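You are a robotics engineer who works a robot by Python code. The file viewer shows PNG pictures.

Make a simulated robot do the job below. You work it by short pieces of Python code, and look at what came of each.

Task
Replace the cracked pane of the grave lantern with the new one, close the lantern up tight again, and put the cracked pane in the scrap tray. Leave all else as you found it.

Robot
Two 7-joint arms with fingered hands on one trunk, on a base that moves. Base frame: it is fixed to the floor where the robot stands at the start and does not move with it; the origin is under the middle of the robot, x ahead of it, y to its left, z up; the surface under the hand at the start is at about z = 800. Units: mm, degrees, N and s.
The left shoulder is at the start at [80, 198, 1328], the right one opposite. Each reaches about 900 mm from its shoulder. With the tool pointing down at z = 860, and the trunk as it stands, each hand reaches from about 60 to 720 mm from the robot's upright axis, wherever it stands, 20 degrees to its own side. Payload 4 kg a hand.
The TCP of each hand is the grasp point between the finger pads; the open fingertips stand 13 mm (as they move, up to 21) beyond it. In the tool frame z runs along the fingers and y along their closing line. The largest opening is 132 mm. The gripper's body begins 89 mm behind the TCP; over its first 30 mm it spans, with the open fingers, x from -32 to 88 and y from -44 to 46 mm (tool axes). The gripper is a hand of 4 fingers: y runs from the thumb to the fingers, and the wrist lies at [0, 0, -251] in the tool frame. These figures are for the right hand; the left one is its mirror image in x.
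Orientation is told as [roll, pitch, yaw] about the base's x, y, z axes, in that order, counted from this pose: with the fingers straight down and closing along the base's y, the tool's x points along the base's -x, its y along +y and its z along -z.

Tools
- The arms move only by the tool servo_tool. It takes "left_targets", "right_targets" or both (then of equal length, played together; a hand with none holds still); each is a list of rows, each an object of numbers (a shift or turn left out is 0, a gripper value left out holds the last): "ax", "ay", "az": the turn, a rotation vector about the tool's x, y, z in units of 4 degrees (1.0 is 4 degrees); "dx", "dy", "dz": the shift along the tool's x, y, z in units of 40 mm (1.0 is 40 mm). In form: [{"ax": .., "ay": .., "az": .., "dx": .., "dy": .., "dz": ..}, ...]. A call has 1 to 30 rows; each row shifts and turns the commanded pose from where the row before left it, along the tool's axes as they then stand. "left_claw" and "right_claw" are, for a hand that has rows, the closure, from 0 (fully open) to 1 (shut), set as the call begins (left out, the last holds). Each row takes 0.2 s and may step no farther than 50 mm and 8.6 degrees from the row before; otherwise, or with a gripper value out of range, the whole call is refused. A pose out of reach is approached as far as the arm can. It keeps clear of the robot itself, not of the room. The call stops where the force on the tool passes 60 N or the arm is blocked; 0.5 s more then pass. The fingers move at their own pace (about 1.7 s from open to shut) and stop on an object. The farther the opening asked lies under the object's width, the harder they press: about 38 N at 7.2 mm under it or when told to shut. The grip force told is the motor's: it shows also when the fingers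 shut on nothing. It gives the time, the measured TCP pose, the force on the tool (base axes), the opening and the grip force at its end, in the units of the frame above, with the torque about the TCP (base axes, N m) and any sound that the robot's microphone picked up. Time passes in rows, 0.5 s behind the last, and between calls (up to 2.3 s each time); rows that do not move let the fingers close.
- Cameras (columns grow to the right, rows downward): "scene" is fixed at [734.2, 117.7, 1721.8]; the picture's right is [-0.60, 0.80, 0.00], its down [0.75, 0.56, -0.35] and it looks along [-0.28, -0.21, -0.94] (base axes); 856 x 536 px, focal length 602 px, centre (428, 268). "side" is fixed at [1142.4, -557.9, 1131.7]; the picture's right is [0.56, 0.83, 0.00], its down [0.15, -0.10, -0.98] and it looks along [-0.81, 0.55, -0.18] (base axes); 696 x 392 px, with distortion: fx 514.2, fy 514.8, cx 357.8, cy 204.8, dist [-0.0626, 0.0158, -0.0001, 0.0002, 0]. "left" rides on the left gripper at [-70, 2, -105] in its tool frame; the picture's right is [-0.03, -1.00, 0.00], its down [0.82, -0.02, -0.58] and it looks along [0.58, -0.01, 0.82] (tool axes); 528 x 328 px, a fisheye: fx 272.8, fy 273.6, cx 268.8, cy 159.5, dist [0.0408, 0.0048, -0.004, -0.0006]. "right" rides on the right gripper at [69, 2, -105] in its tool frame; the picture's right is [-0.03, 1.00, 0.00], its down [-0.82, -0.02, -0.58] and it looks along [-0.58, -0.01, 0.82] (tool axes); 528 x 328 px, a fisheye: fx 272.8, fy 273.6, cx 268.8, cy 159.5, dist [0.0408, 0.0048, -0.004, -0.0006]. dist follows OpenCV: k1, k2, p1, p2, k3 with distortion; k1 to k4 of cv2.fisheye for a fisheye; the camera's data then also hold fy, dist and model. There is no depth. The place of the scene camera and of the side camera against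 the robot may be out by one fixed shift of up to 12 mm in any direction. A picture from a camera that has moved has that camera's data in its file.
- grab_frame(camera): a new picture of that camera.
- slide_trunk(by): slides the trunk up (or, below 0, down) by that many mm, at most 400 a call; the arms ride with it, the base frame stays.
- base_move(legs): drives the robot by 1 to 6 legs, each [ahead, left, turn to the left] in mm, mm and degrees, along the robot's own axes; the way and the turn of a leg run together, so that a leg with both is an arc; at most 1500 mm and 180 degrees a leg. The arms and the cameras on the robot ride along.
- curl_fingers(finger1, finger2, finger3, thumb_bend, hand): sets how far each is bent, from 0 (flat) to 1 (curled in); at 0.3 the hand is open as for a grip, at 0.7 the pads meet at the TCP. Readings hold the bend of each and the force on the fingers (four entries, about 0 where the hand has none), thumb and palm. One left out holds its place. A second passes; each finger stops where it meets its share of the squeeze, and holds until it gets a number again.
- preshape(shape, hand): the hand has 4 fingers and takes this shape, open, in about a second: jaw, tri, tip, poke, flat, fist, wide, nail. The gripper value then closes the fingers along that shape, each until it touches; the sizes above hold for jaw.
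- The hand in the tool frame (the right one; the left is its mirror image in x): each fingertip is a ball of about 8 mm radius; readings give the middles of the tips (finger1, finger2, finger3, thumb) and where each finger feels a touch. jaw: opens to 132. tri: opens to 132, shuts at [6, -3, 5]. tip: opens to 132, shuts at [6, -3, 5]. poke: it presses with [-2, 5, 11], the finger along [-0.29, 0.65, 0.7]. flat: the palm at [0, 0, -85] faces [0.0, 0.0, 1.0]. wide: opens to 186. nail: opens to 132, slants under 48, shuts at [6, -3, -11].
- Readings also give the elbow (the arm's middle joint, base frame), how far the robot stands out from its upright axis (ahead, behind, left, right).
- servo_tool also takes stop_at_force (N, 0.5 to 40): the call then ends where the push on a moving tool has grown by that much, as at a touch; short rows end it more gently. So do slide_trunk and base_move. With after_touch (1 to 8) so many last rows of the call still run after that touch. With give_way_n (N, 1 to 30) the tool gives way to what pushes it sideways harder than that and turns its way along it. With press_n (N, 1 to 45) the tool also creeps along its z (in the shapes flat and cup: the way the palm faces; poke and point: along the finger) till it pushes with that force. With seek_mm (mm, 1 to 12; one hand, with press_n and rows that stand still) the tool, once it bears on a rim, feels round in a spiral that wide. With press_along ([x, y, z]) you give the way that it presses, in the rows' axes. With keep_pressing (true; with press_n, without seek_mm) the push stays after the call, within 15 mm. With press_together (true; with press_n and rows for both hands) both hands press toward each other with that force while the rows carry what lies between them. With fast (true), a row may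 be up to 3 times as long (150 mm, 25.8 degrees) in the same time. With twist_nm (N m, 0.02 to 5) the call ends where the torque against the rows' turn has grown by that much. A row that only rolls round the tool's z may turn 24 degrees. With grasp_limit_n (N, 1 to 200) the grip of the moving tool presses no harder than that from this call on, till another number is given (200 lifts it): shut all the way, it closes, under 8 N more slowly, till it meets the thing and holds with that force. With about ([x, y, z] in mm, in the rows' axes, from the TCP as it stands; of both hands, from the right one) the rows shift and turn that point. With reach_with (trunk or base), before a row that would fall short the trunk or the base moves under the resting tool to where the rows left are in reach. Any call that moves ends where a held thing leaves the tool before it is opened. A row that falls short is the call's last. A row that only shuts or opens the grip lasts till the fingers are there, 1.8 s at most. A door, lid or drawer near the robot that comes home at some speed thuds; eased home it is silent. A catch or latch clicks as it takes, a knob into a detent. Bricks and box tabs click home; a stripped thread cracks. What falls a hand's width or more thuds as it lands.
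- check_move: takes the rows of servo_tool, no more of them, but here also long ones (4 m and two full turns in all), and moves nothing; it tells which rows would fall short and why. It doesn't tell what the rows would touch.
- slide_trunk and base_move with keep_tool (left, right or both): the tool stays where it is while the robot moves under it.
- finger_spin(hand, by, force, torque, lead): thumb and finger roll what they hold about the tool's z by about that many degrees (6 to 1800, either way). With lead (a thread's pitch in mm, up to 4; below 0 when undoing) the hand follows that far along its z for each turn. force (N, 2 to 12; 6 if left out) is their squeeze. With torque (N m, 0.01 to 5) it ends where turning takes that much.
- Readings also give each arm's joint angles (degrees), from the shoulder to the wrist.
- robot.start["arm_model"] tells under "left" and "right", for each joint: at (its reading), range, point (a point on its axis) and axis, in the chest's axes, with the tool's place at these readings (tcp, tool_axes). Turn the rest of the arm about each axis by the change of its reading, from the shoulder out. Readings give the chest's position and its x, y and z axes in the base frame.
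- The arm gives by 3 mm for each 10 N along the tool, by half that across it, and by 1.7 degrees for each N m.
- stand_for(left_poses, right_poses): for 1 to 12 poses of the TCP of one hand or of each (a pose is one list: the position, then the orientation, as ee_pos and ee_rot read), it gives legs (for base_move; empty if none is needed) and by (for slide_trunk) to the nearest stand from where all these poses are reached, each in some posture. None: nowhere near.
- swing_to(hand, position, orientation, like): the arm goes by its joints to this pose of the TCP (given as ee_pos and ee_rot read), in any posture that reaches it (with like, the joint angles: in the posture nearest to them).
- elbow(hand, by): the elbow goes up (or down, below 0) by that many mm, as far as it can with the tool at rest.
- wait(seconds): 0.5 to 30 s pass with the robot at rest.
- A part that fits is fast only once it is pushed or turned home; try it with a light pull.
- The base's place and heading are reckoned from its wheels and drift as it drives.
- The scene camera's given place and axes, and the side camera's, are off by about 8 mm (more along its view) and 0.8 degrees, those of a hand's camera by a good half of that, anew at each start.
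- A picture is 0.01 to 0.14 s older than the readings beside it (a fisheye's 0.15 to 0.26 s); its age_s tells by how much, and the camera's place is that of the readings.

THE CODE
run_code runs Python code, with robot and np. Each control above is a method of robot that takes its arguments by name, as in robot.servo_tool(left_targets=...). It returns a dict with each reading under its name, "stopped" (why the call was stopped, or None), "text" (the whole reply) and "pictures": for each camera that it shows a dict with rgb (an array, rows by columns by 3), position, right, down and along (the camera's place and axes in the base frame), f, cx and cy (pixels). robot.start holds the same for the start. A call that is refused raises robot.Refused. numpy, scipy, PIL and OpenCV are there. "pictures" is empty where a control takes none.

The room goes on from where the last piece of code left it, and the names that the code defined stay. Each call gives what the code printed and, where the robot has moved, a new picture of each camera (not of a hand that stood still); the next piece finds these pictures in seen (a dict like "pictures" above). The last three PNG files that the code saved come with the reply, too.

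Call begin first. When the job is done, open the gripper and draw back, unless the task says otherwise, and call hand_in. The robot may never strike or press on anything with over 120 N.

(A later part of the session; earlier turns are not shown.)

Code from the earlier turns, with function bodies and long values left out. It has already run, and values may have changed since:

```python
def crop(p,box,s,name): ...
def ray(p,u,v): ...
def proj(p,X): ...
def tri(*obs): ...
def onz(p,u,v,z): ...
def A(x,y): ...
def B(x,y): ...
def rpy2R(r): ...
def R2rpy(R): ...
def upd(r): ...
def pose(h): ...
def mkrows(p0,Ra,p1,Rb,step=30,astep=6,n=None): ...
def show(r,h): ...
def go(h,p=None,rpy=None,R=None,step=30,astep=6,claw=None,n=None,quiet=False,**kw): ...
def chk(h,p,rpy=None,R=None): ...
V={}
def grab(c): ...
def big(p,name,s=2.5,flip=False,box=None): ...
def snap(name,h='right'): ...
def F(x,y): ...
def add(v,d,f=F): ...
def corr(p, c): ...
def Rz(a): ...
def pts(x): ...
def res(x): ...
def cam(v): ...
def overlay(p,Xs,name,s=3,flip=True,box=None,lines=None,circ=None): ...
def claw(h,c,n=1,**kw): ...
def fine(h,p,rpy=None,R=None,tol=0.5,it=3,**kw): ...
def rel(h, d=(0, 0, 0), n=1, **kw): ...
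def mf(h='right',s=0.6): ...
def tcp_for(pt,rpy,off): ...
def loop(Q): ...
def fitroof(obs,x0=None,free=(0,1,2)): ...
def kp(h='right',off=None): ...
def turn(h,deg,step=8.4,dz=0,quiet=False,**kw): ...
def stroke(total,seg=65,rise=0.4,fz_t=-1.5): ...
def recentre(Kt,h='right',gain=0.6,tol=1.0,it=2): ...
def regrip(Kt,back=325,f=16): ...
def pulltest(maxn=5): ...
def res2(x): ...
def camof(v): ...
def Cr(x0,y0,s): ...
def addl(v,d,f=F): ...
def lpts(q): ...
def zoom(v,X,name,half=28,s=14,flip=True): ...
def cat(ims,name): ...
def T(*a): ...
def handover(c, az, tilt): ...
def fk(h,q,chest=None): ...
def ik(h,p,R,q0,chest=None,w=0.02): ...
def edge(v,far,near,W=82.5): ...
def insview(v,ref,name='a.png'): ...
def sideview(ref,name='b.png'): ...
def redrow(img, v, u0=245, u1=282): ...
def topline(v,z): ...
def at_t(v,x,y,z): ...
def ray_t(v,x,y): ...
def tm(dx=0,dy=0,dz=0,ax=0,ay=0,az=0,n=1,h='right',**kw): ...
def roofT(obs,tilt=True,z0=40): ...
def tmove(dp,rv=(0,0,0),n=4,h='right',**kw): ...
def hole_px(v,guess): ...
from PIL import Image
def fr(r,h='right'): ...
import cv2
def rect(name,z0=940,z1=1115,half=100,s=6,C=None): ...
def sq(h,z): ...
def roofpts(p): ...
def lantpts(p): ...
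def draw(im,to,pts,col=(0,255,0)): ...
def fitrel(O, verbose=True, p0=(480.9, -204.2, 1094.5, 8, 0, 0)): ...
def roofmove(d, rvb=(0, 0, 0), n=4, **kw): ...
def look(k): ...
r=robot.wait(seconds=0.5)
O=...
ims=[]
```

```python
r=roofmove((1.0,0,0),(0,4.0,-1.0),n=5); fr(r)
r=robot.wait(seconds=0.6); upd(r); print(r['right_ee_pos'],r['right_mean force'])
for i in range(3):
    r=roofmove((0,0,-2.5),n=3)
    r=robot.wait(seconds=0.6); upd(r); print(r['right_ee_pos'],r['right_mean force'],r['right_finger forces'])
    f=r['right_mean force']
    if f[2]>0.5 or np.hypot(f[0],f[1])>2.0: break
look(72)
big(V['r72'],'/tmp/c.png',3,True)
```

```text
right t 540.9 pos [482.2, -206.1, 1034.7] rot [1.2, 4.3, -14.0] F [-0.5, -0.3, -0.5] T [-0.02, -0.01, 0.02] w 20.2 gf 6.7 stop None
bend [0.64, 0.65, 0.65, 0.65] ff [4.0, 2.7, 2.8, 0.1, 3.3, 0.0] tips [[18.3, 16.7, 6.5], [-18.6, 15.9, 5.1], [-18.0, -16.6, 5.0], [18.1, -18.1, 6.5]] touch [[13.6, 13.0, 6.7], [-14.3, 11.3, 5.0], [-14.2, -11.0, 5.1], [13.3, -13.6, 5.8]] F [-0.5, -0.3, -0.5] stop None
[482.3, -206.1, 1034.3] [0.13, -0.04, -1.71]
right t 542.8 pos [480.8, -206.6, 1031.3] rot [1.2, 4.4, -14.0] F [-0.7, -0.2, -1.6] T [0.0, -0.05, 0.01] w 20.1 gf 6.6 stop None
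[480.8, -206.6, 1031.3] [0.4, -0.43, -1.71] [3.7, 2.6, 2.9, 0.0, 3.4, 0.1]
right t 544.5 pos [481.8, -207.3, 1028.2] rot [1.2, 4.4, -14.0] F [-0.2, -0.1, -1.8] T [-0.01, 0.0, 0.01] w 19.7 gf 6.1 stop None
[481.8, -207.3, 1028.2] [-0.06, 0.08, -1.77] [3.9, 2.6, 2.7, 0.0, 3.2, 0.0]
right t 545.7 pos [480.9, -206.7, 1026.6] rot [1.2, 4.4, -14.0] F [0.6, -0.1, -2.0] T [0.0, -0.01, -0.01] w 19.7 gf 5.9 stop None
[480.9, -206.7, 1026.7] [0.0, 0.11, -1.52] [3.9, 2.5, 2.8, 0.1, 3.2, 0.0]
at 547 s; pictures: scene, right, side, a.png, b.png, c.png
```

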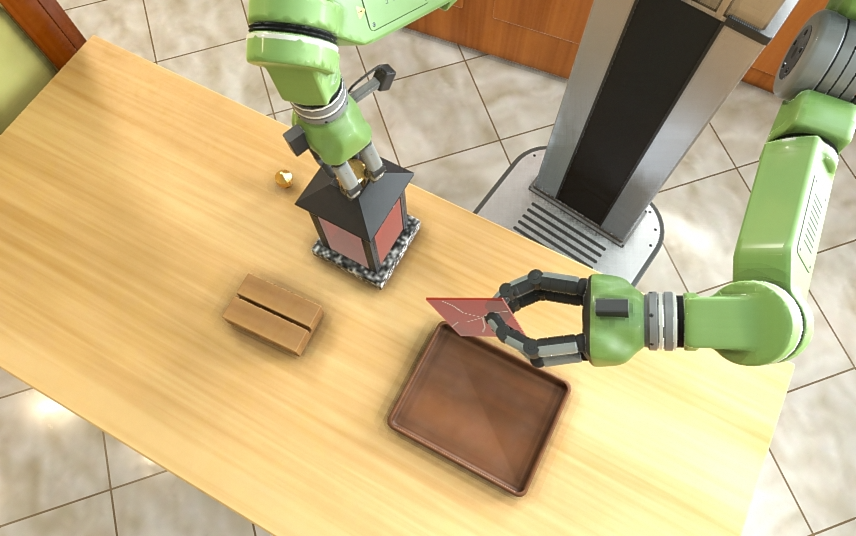

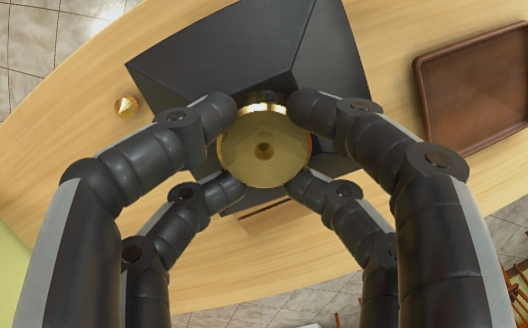

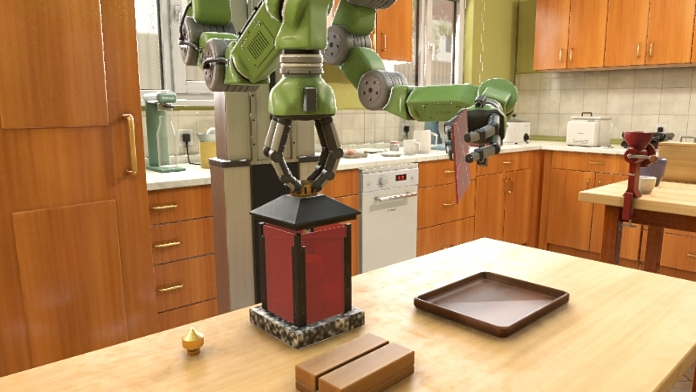

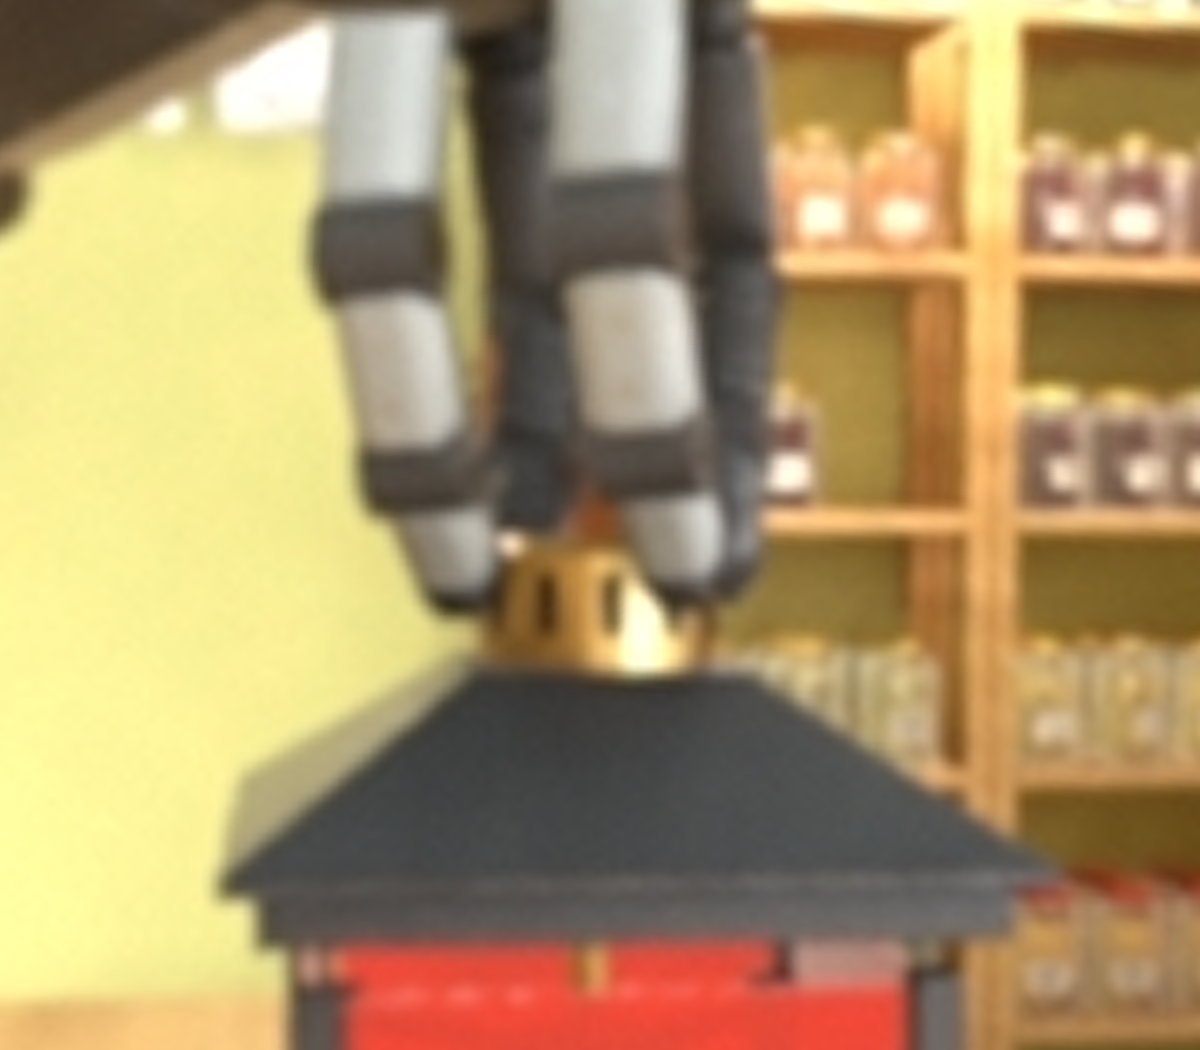

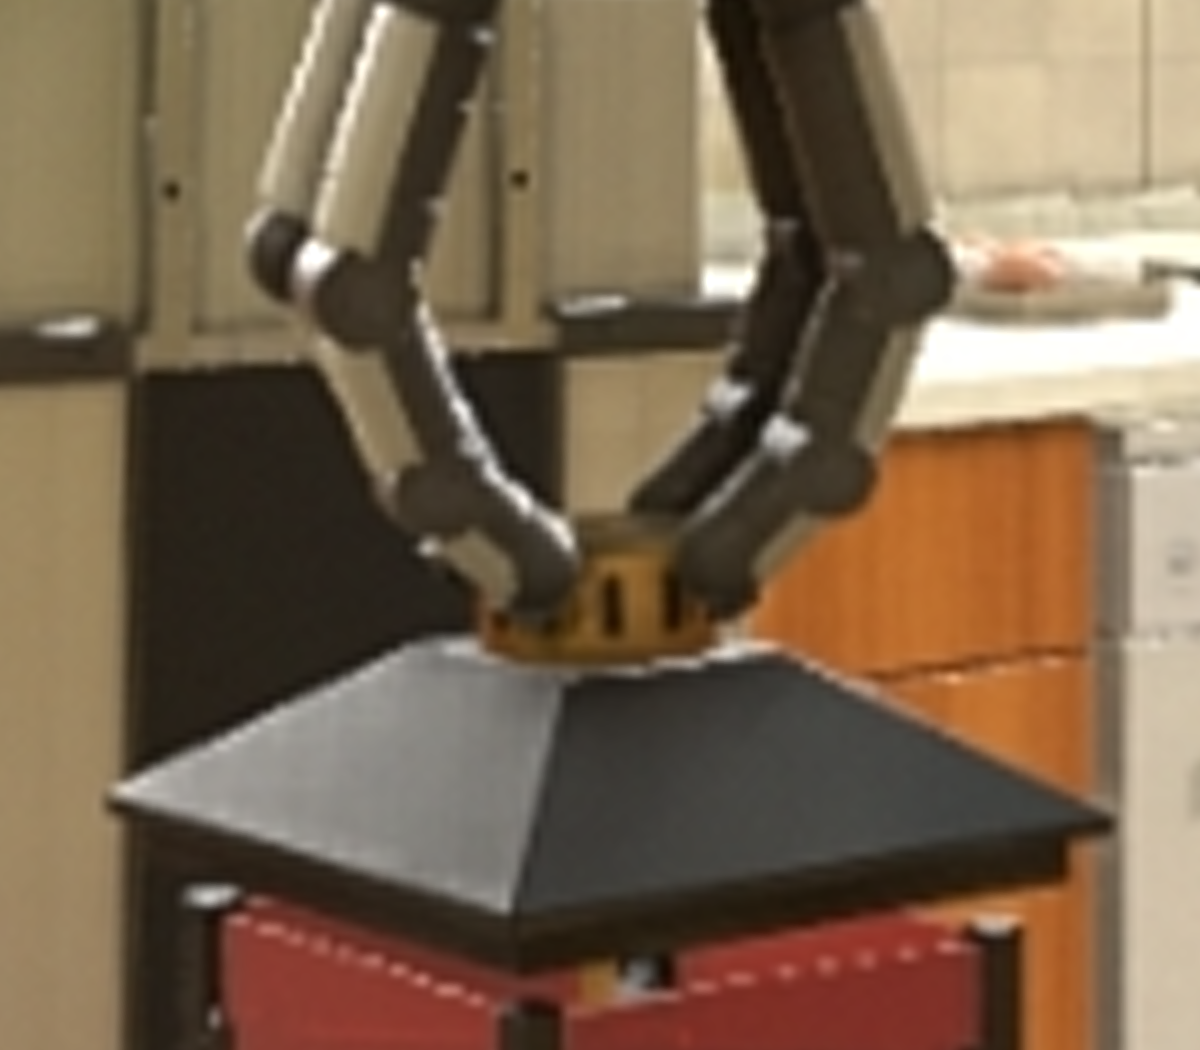

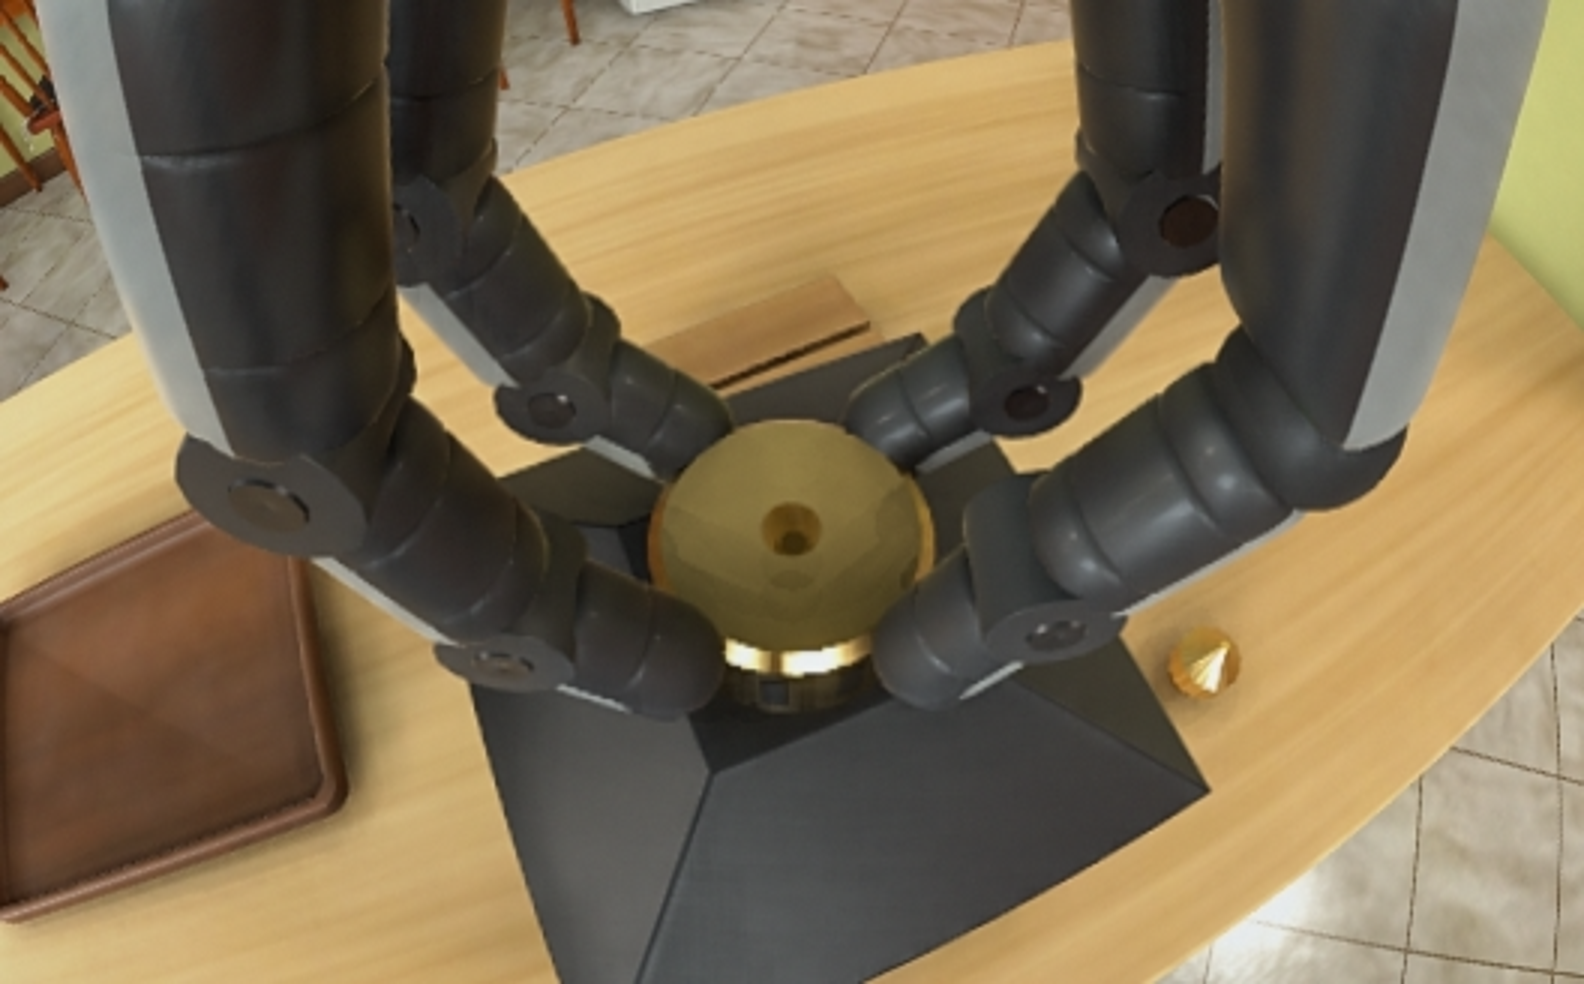

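```python
for i in range(8):
    r=roofmove((0.15 if i<3 else 0,0,-2.3),n=3)
    r=robot.wait(seconds=0.6); upd(r); print(r['right_ee_pos'],r['right_mean force'],r['right_finger forces'])
    f=r['right_mean force']
    if f[2]>-0.3 or np.hypot(f[0],f[1])>2.0: break
look(73)
big(V['r73'],'/tmp/c.png',3,True)
```

```text
right t 548.3 pos [481.6, -206.1, 1024.2] rot [1.2, 4.4, -14.1] F [0.0, 0.6, -1.6] T [0.0, -0.01, -0.05] w 19.7 gf 6.3 stop None
[481.6, -206.2, 1024.1] [-0.28, -0.15, -1.61] [3.9, 2.6, 2.8, 0.0, 3.2, 0.1]
right t 549.8 pos [480.9, -206.4, 1019.7] rot [1.2, 4.4, -14.0] F [-0.3, -0.5, -1.5] T [-0.01, 0.02, -0.01] w 19.7 gf 5.8 stop None
[481.0, -206.4, 1019.9] [0.06, -0.25, -1.85] [3.8, 2.5, 2.8, 0.1, 3.3, 0.0]
right t 551.1 pos [481.3, -207.2, 1019.5] rot [1.2, 4.3, -14.0] F [-0.2, -0.7, -1.8] T [0.03, 0.02, 0.0] w 19.7 gf 6.3 stop None
[481.1, -207.1, 1019.2] [0.05, -0.1, -1.4] [3.9, 2.5, 2.8, 0.0, 3.1, 0.0]
right t 552.5 pos [480.0, -205.3, 1016.9] rot [1.2, 4.4, -14.0] F [0.5, -0.1, -0.8] T [-0.03, -0.02, 0.0] w 19.7 gf 6.2 stop None
[480.1, -205.2, 1016.9] [-0.02, 0.18, -1.68] [3.8, 2.6, 2.7, 0.0, 3.2, 0.0]
right t 553.9 pos [480.2, -207.4, 1014.7] rot [1.2, 4.4, -14.0] F [0.3, -0.6, -2.1] T [0.01, -0.01, -0.01] w 19.7 gf 6.6 stop None
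[480.1, -207.3, 1014.7] [-0.19, 0.05, -1.69] [3.8, 2.6, 2.7, 0.1, 3.3, 0.1]
right t 555.3 pos [481.5, -206.6, 1013.0] rot [1.2, 4.4, -14.0] F [0.5, 0.7, 0.0] T [-0.06, 0.02, 0.01] w 19.6 gf 6.4 stop None
[481.6, -206.6, 1013.0] [0.06, 0.52, 0.45] [4.3, 2.7, 2.7, 0.0, 3.4, 0.1]
at 557 s; pictures: scene, right, side, a.png, b.png, c.png
```

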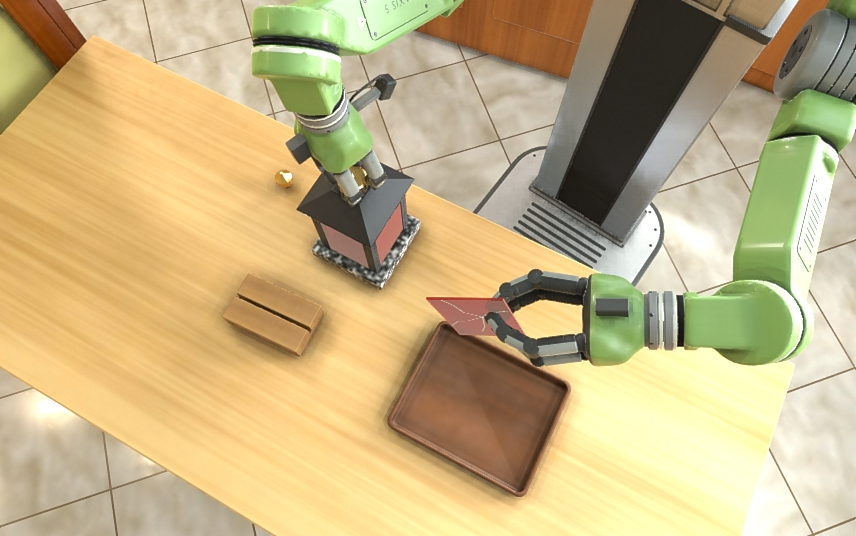

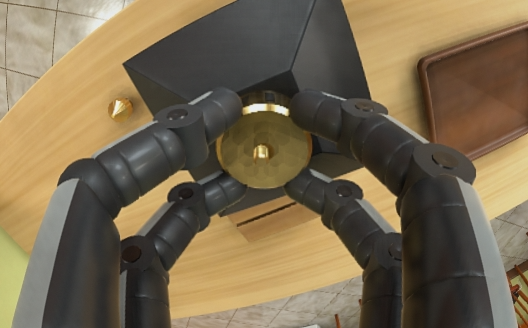

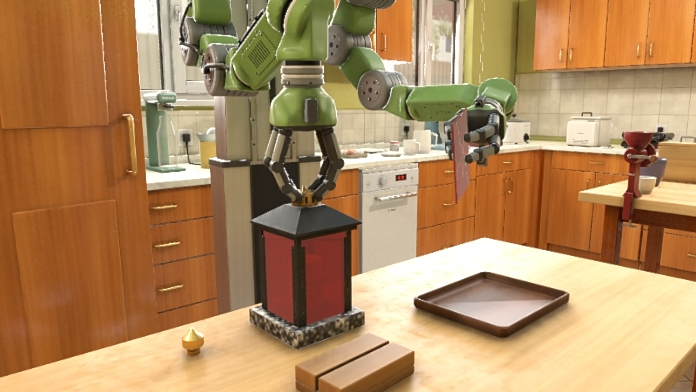

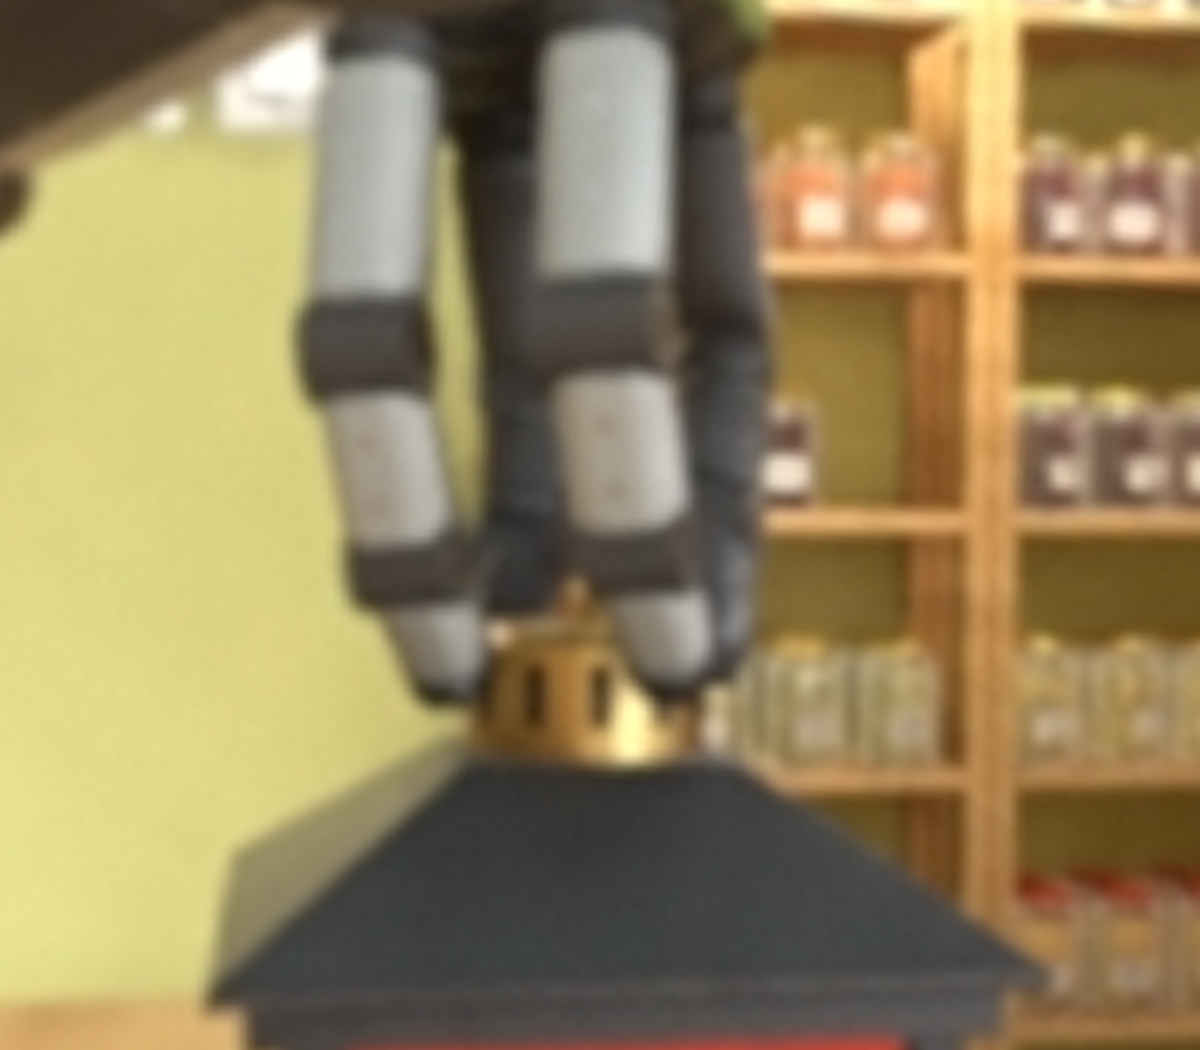

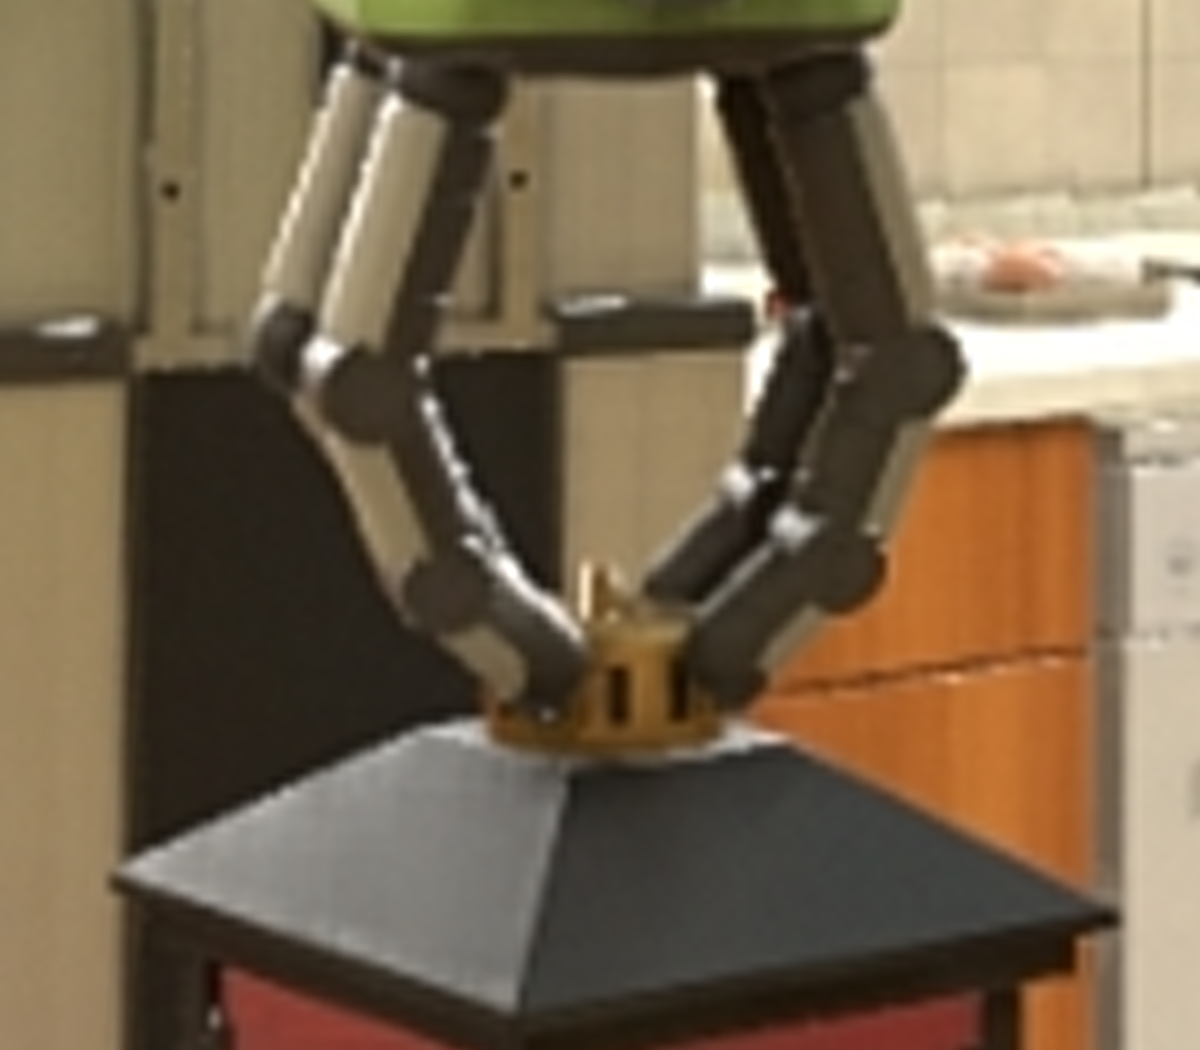

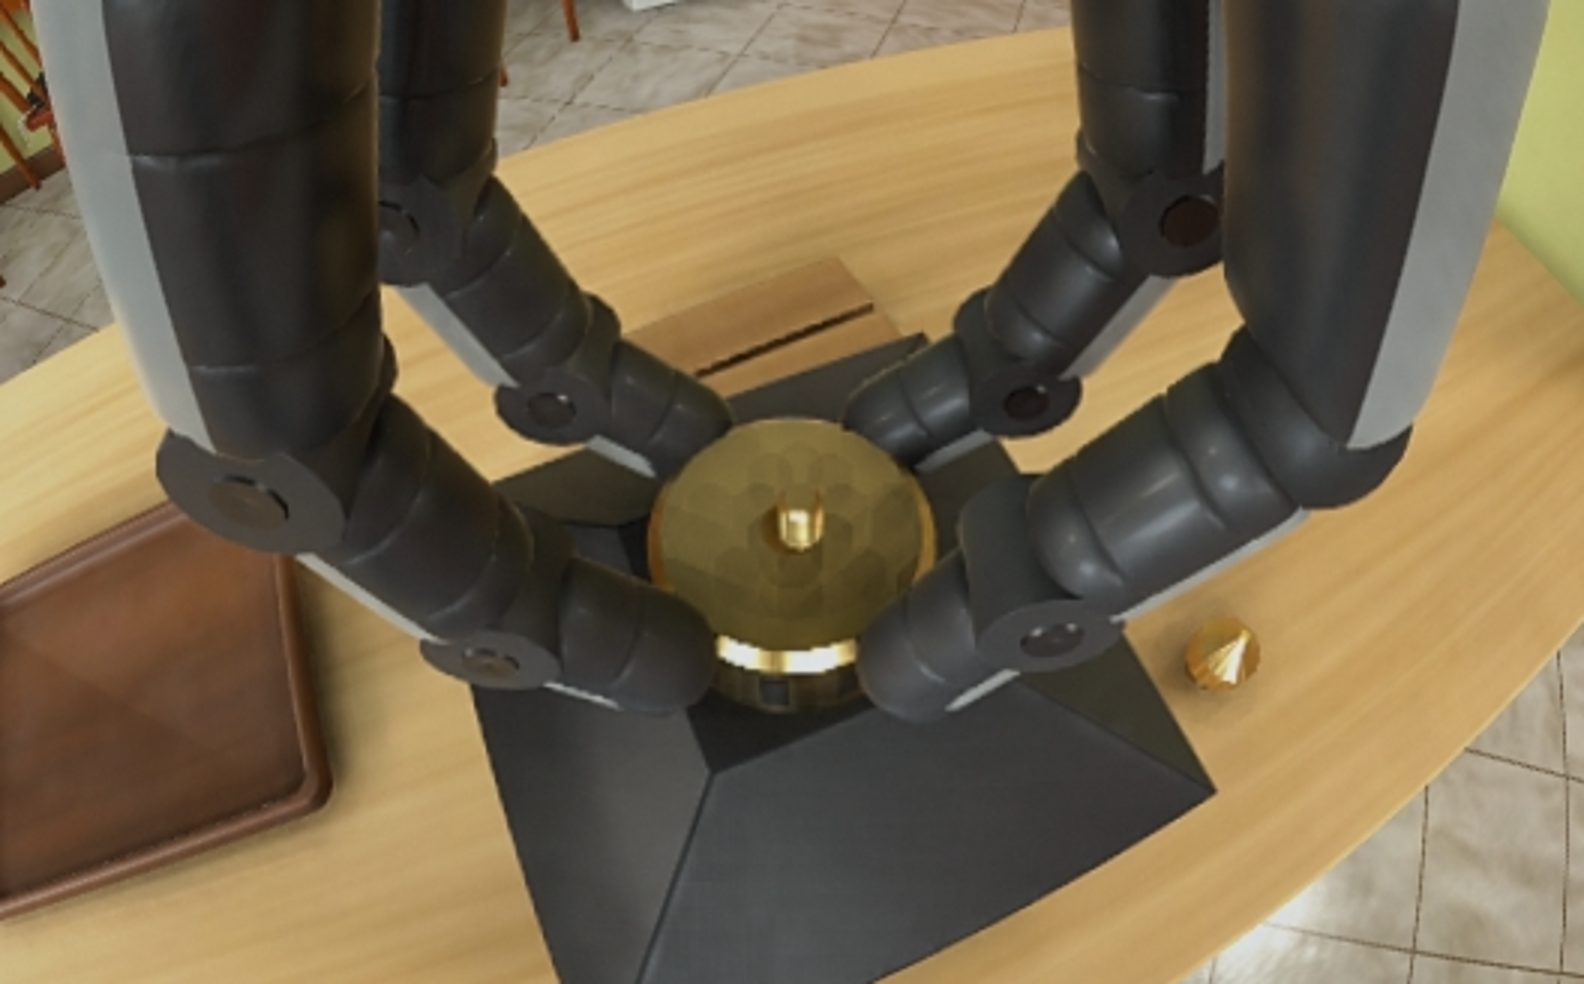

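```python
r=roofmove((-0.4,-0.5,0),n=2)
for b in [0.625,0.54]:
    r=robot.curl_fingers(finger1=b,finger2=b,finger3=b,thumb_bend=b,hand='right'); upd(r); fr(r)
r=rel('right',(0,0,45),n=5)
r=go('right',(481,-207,1060),[0,0,8],step=10,astep=4)
look(74)
big(V['r74'],'/tmp/c.png',3,True)
a=cv2.resize(V['side']['rgb'][150:260,240:372],None,fx=6,fy=6,interpolation=cv2.INTER_CUBIC)
b=cv2.resize(V['side74']['rgb'][150:260,240:372],None,fx=6,fy=6,interpolation=cv2.INTER_CUBIC)
Image.fromarray(np.hstack([a,b])).save('/tmp/b.png')
```

```text
right t 557.7 pos [482.9, -205.2, 1012.1] rot [1.2, 4.3, -14.1] F [-0.2, 0.2, 0.5] T [0.01, -0.01, -0.02] w 19.7 gf 7.5 stop None
bend [0.62, 0.62, 0.62, 0.62] ff [0.0, 0.0, 0.1, 0.0, 0.0, 0.1] tips [[17.7, 20.9, 5.4], [-17.4, 22.9, 4.9], [-17.5, -21.8, 5.0], [18.3, -21.5, 6.3]] touch None F [0.3, 0.1, -0.2] stop None
bend [0.54, 0.54, 0.54, 0.55] ff [0.1, 0.0, 0.1, 0.0, 0.1, 0.0] tips [[17.8, 33.7, 5.8], [-17.9, 34.4, 4.3], [-17.6, -33.7, 4.8], [18.5, -34.1, 5.7]] touch None F [-0.5, 1.0, -0.1] stop None
right t 561.8 pos [482.1, -207.4, 1056.1] rot [1.3, 4.2, -13.9] F [1.0, 0.2, -0.1] T [0.02, 0.02, -0.01] w 53.4 gf 0.1 stop None
right t 564.0 pos [480.8, -206.4, 1059.2] rot [0.2, 0.3, 8.0] F [-0.3, 0.2, -1.0] T [-0.01, 0.0, 0.01] w 53.4 gf 0.1 stop None
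at 565 s; pictures: scene, right, side, a.png, c.png, b.png
```

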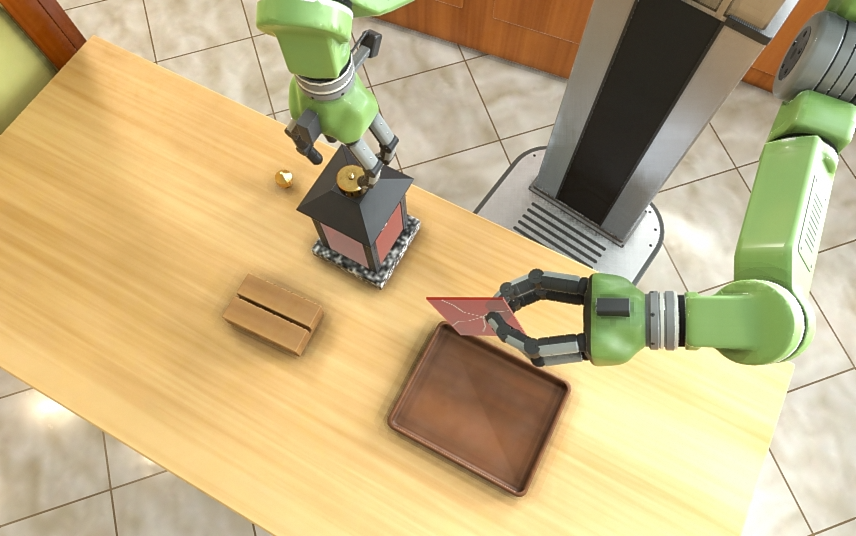

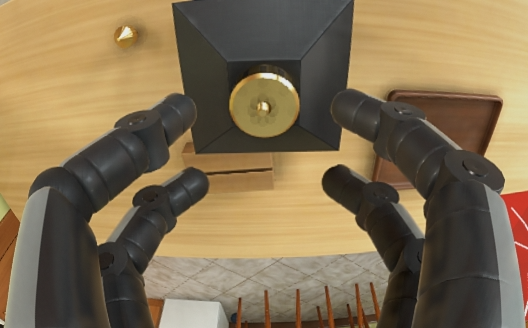

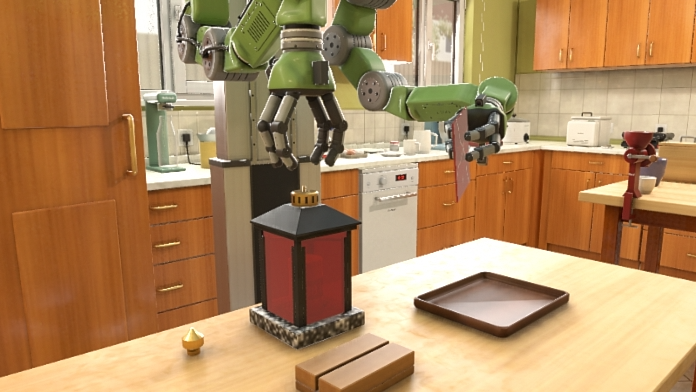

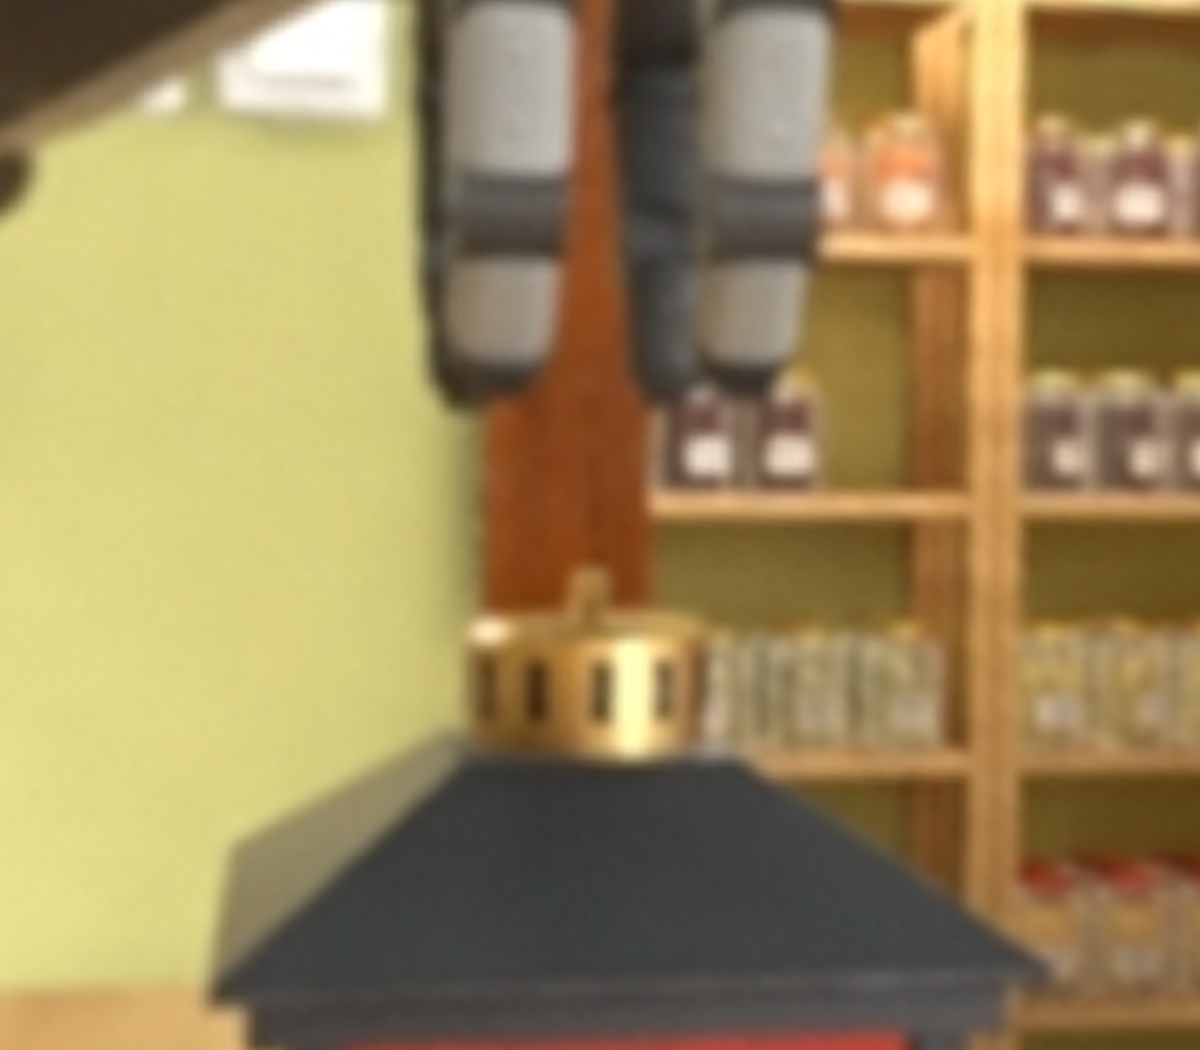

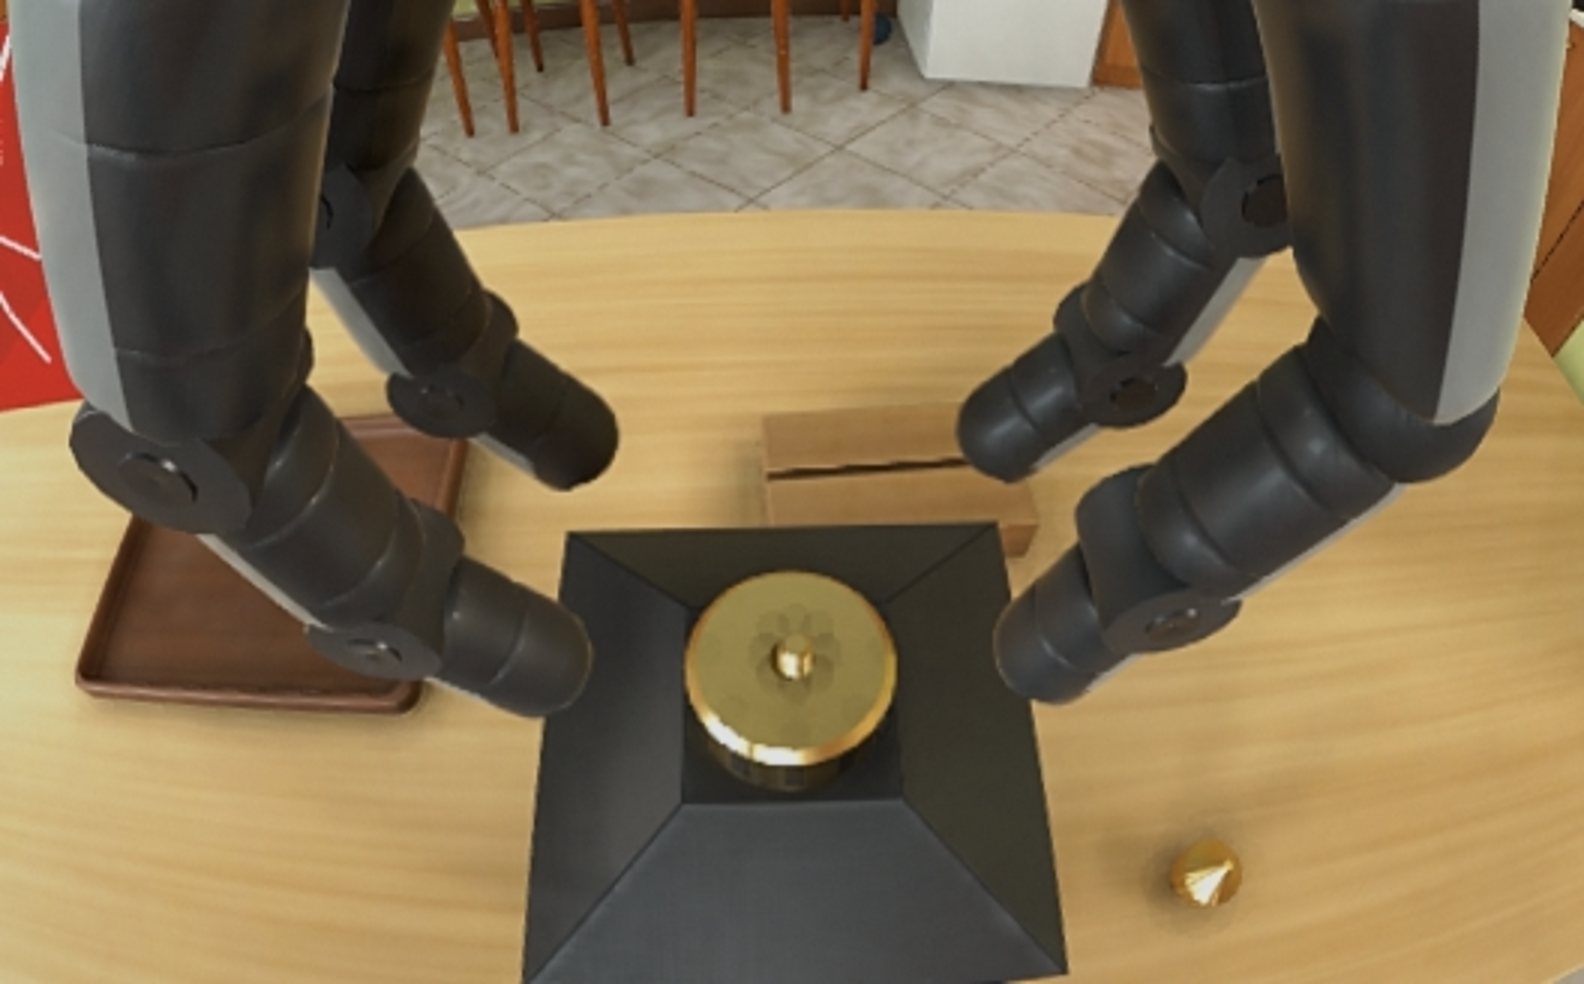

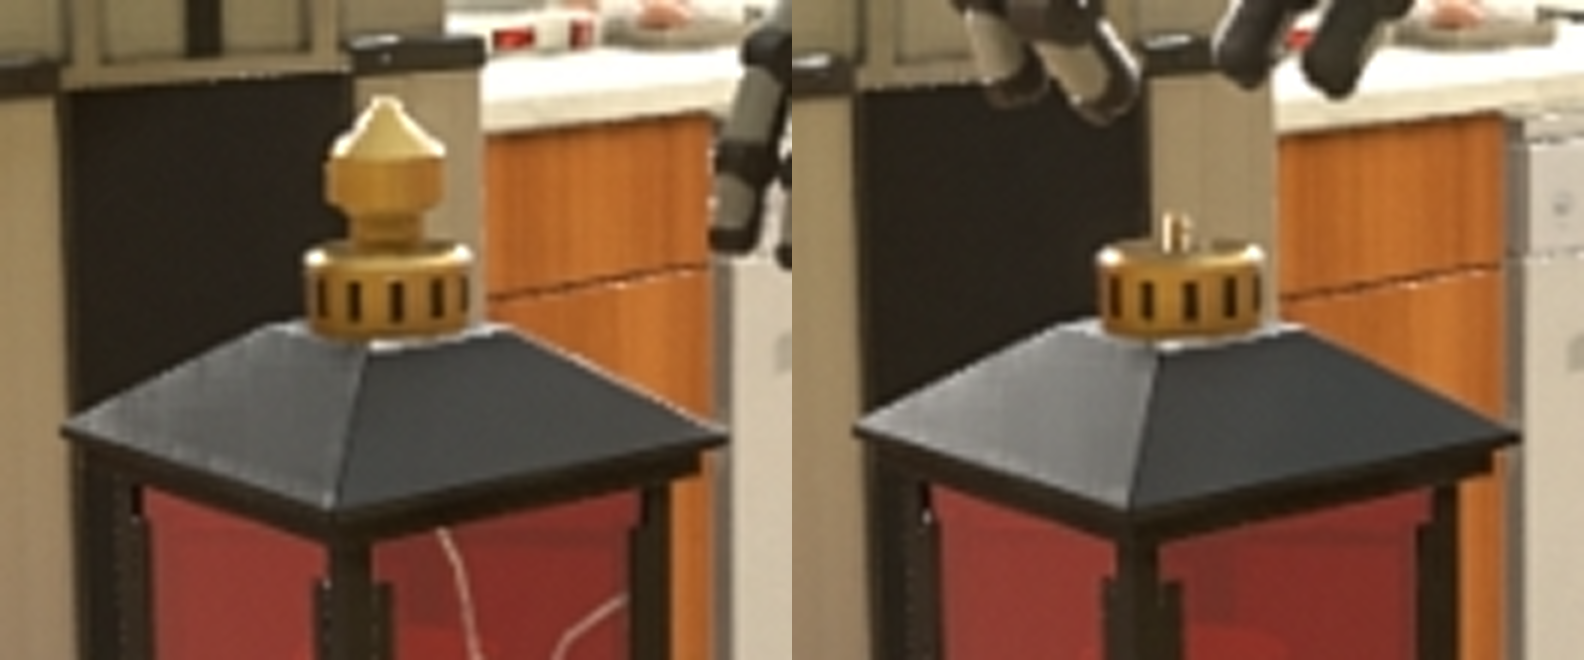

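```python
OFF=np.array([18.2,0,4.])
r=go('right',(499,-382,1050),[0,0,8],step=25,claw=0.66)
print(chk('right',(499.3,-382.3,821.8),[0,0,8]))
r=go('right',(499.3,-382.3,940),[0,0,8],step=25)
r=robot.slide_trunk(by=-60); upd(r); show(r,'right'); show(r,'left'); print(r['chest position'])
r=go('right',(499.3,-382.3,856),[0,0,8],step=10)
print(r['right_joint angles'])
snap('r75','right'); big(V['r75'],'/tmp/a.png',3,True)
```

```text
right t 567.7 pos [498.6, -383.3, 1050.7] rot [0.0, 0.1, 7.8] F [-0.3, 0.2, 0.3] T [-0.01, 0.02, -0.01] w 44.6 gf 0.2 stop None
every row is in reach
right fingertips at the last pose, as now bent (base frame): [[479.0, -353.0, 817.0], [515.0, -349.0, 818.0], [523.0, -408.0, 818.0], [487.0, -414.0, 818.0]]
right t 569.1 pos [500.6, -381.7, 939.5] rot [0.2, -0.1, 7.8] F [0.6, 0.7, 0.4] T [0.02, -0.02, 0.01] w 44.6 gf 0.1 stop None
right t 570.6 pos [500.8, -380.7, 881.1] rot [0.1, -0.2, 7.8] F [0.3, 0.1, -1.1] T [-0.02, 0.02, 0.0] w 44.6 gf 0.1 stop None
left t 570.6 pos [542.3, 65.9, 1009.6] rot [-0.7, 72.1, 119.3] F [0.2, -0.3, -0.8] T [-0.02, -0.05, 0.0] w 0.1 gf 15.5 stop None
[2.2, -1.9, 1368.6]
right t 571.5 pos [498.8, -383.2, 855.4] rot [0.2, -0.2, 8.4] F [0.7, -0.2, 0.3] T [-0.03, 0.0, 0.02] w 44.6 gf 0.0 stop None
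[24.0, -1.6, 52.1, 43.5, 142.0, 115.1, 19.4]
at 572 s; pictures: scene, right, left, side, a.png
```

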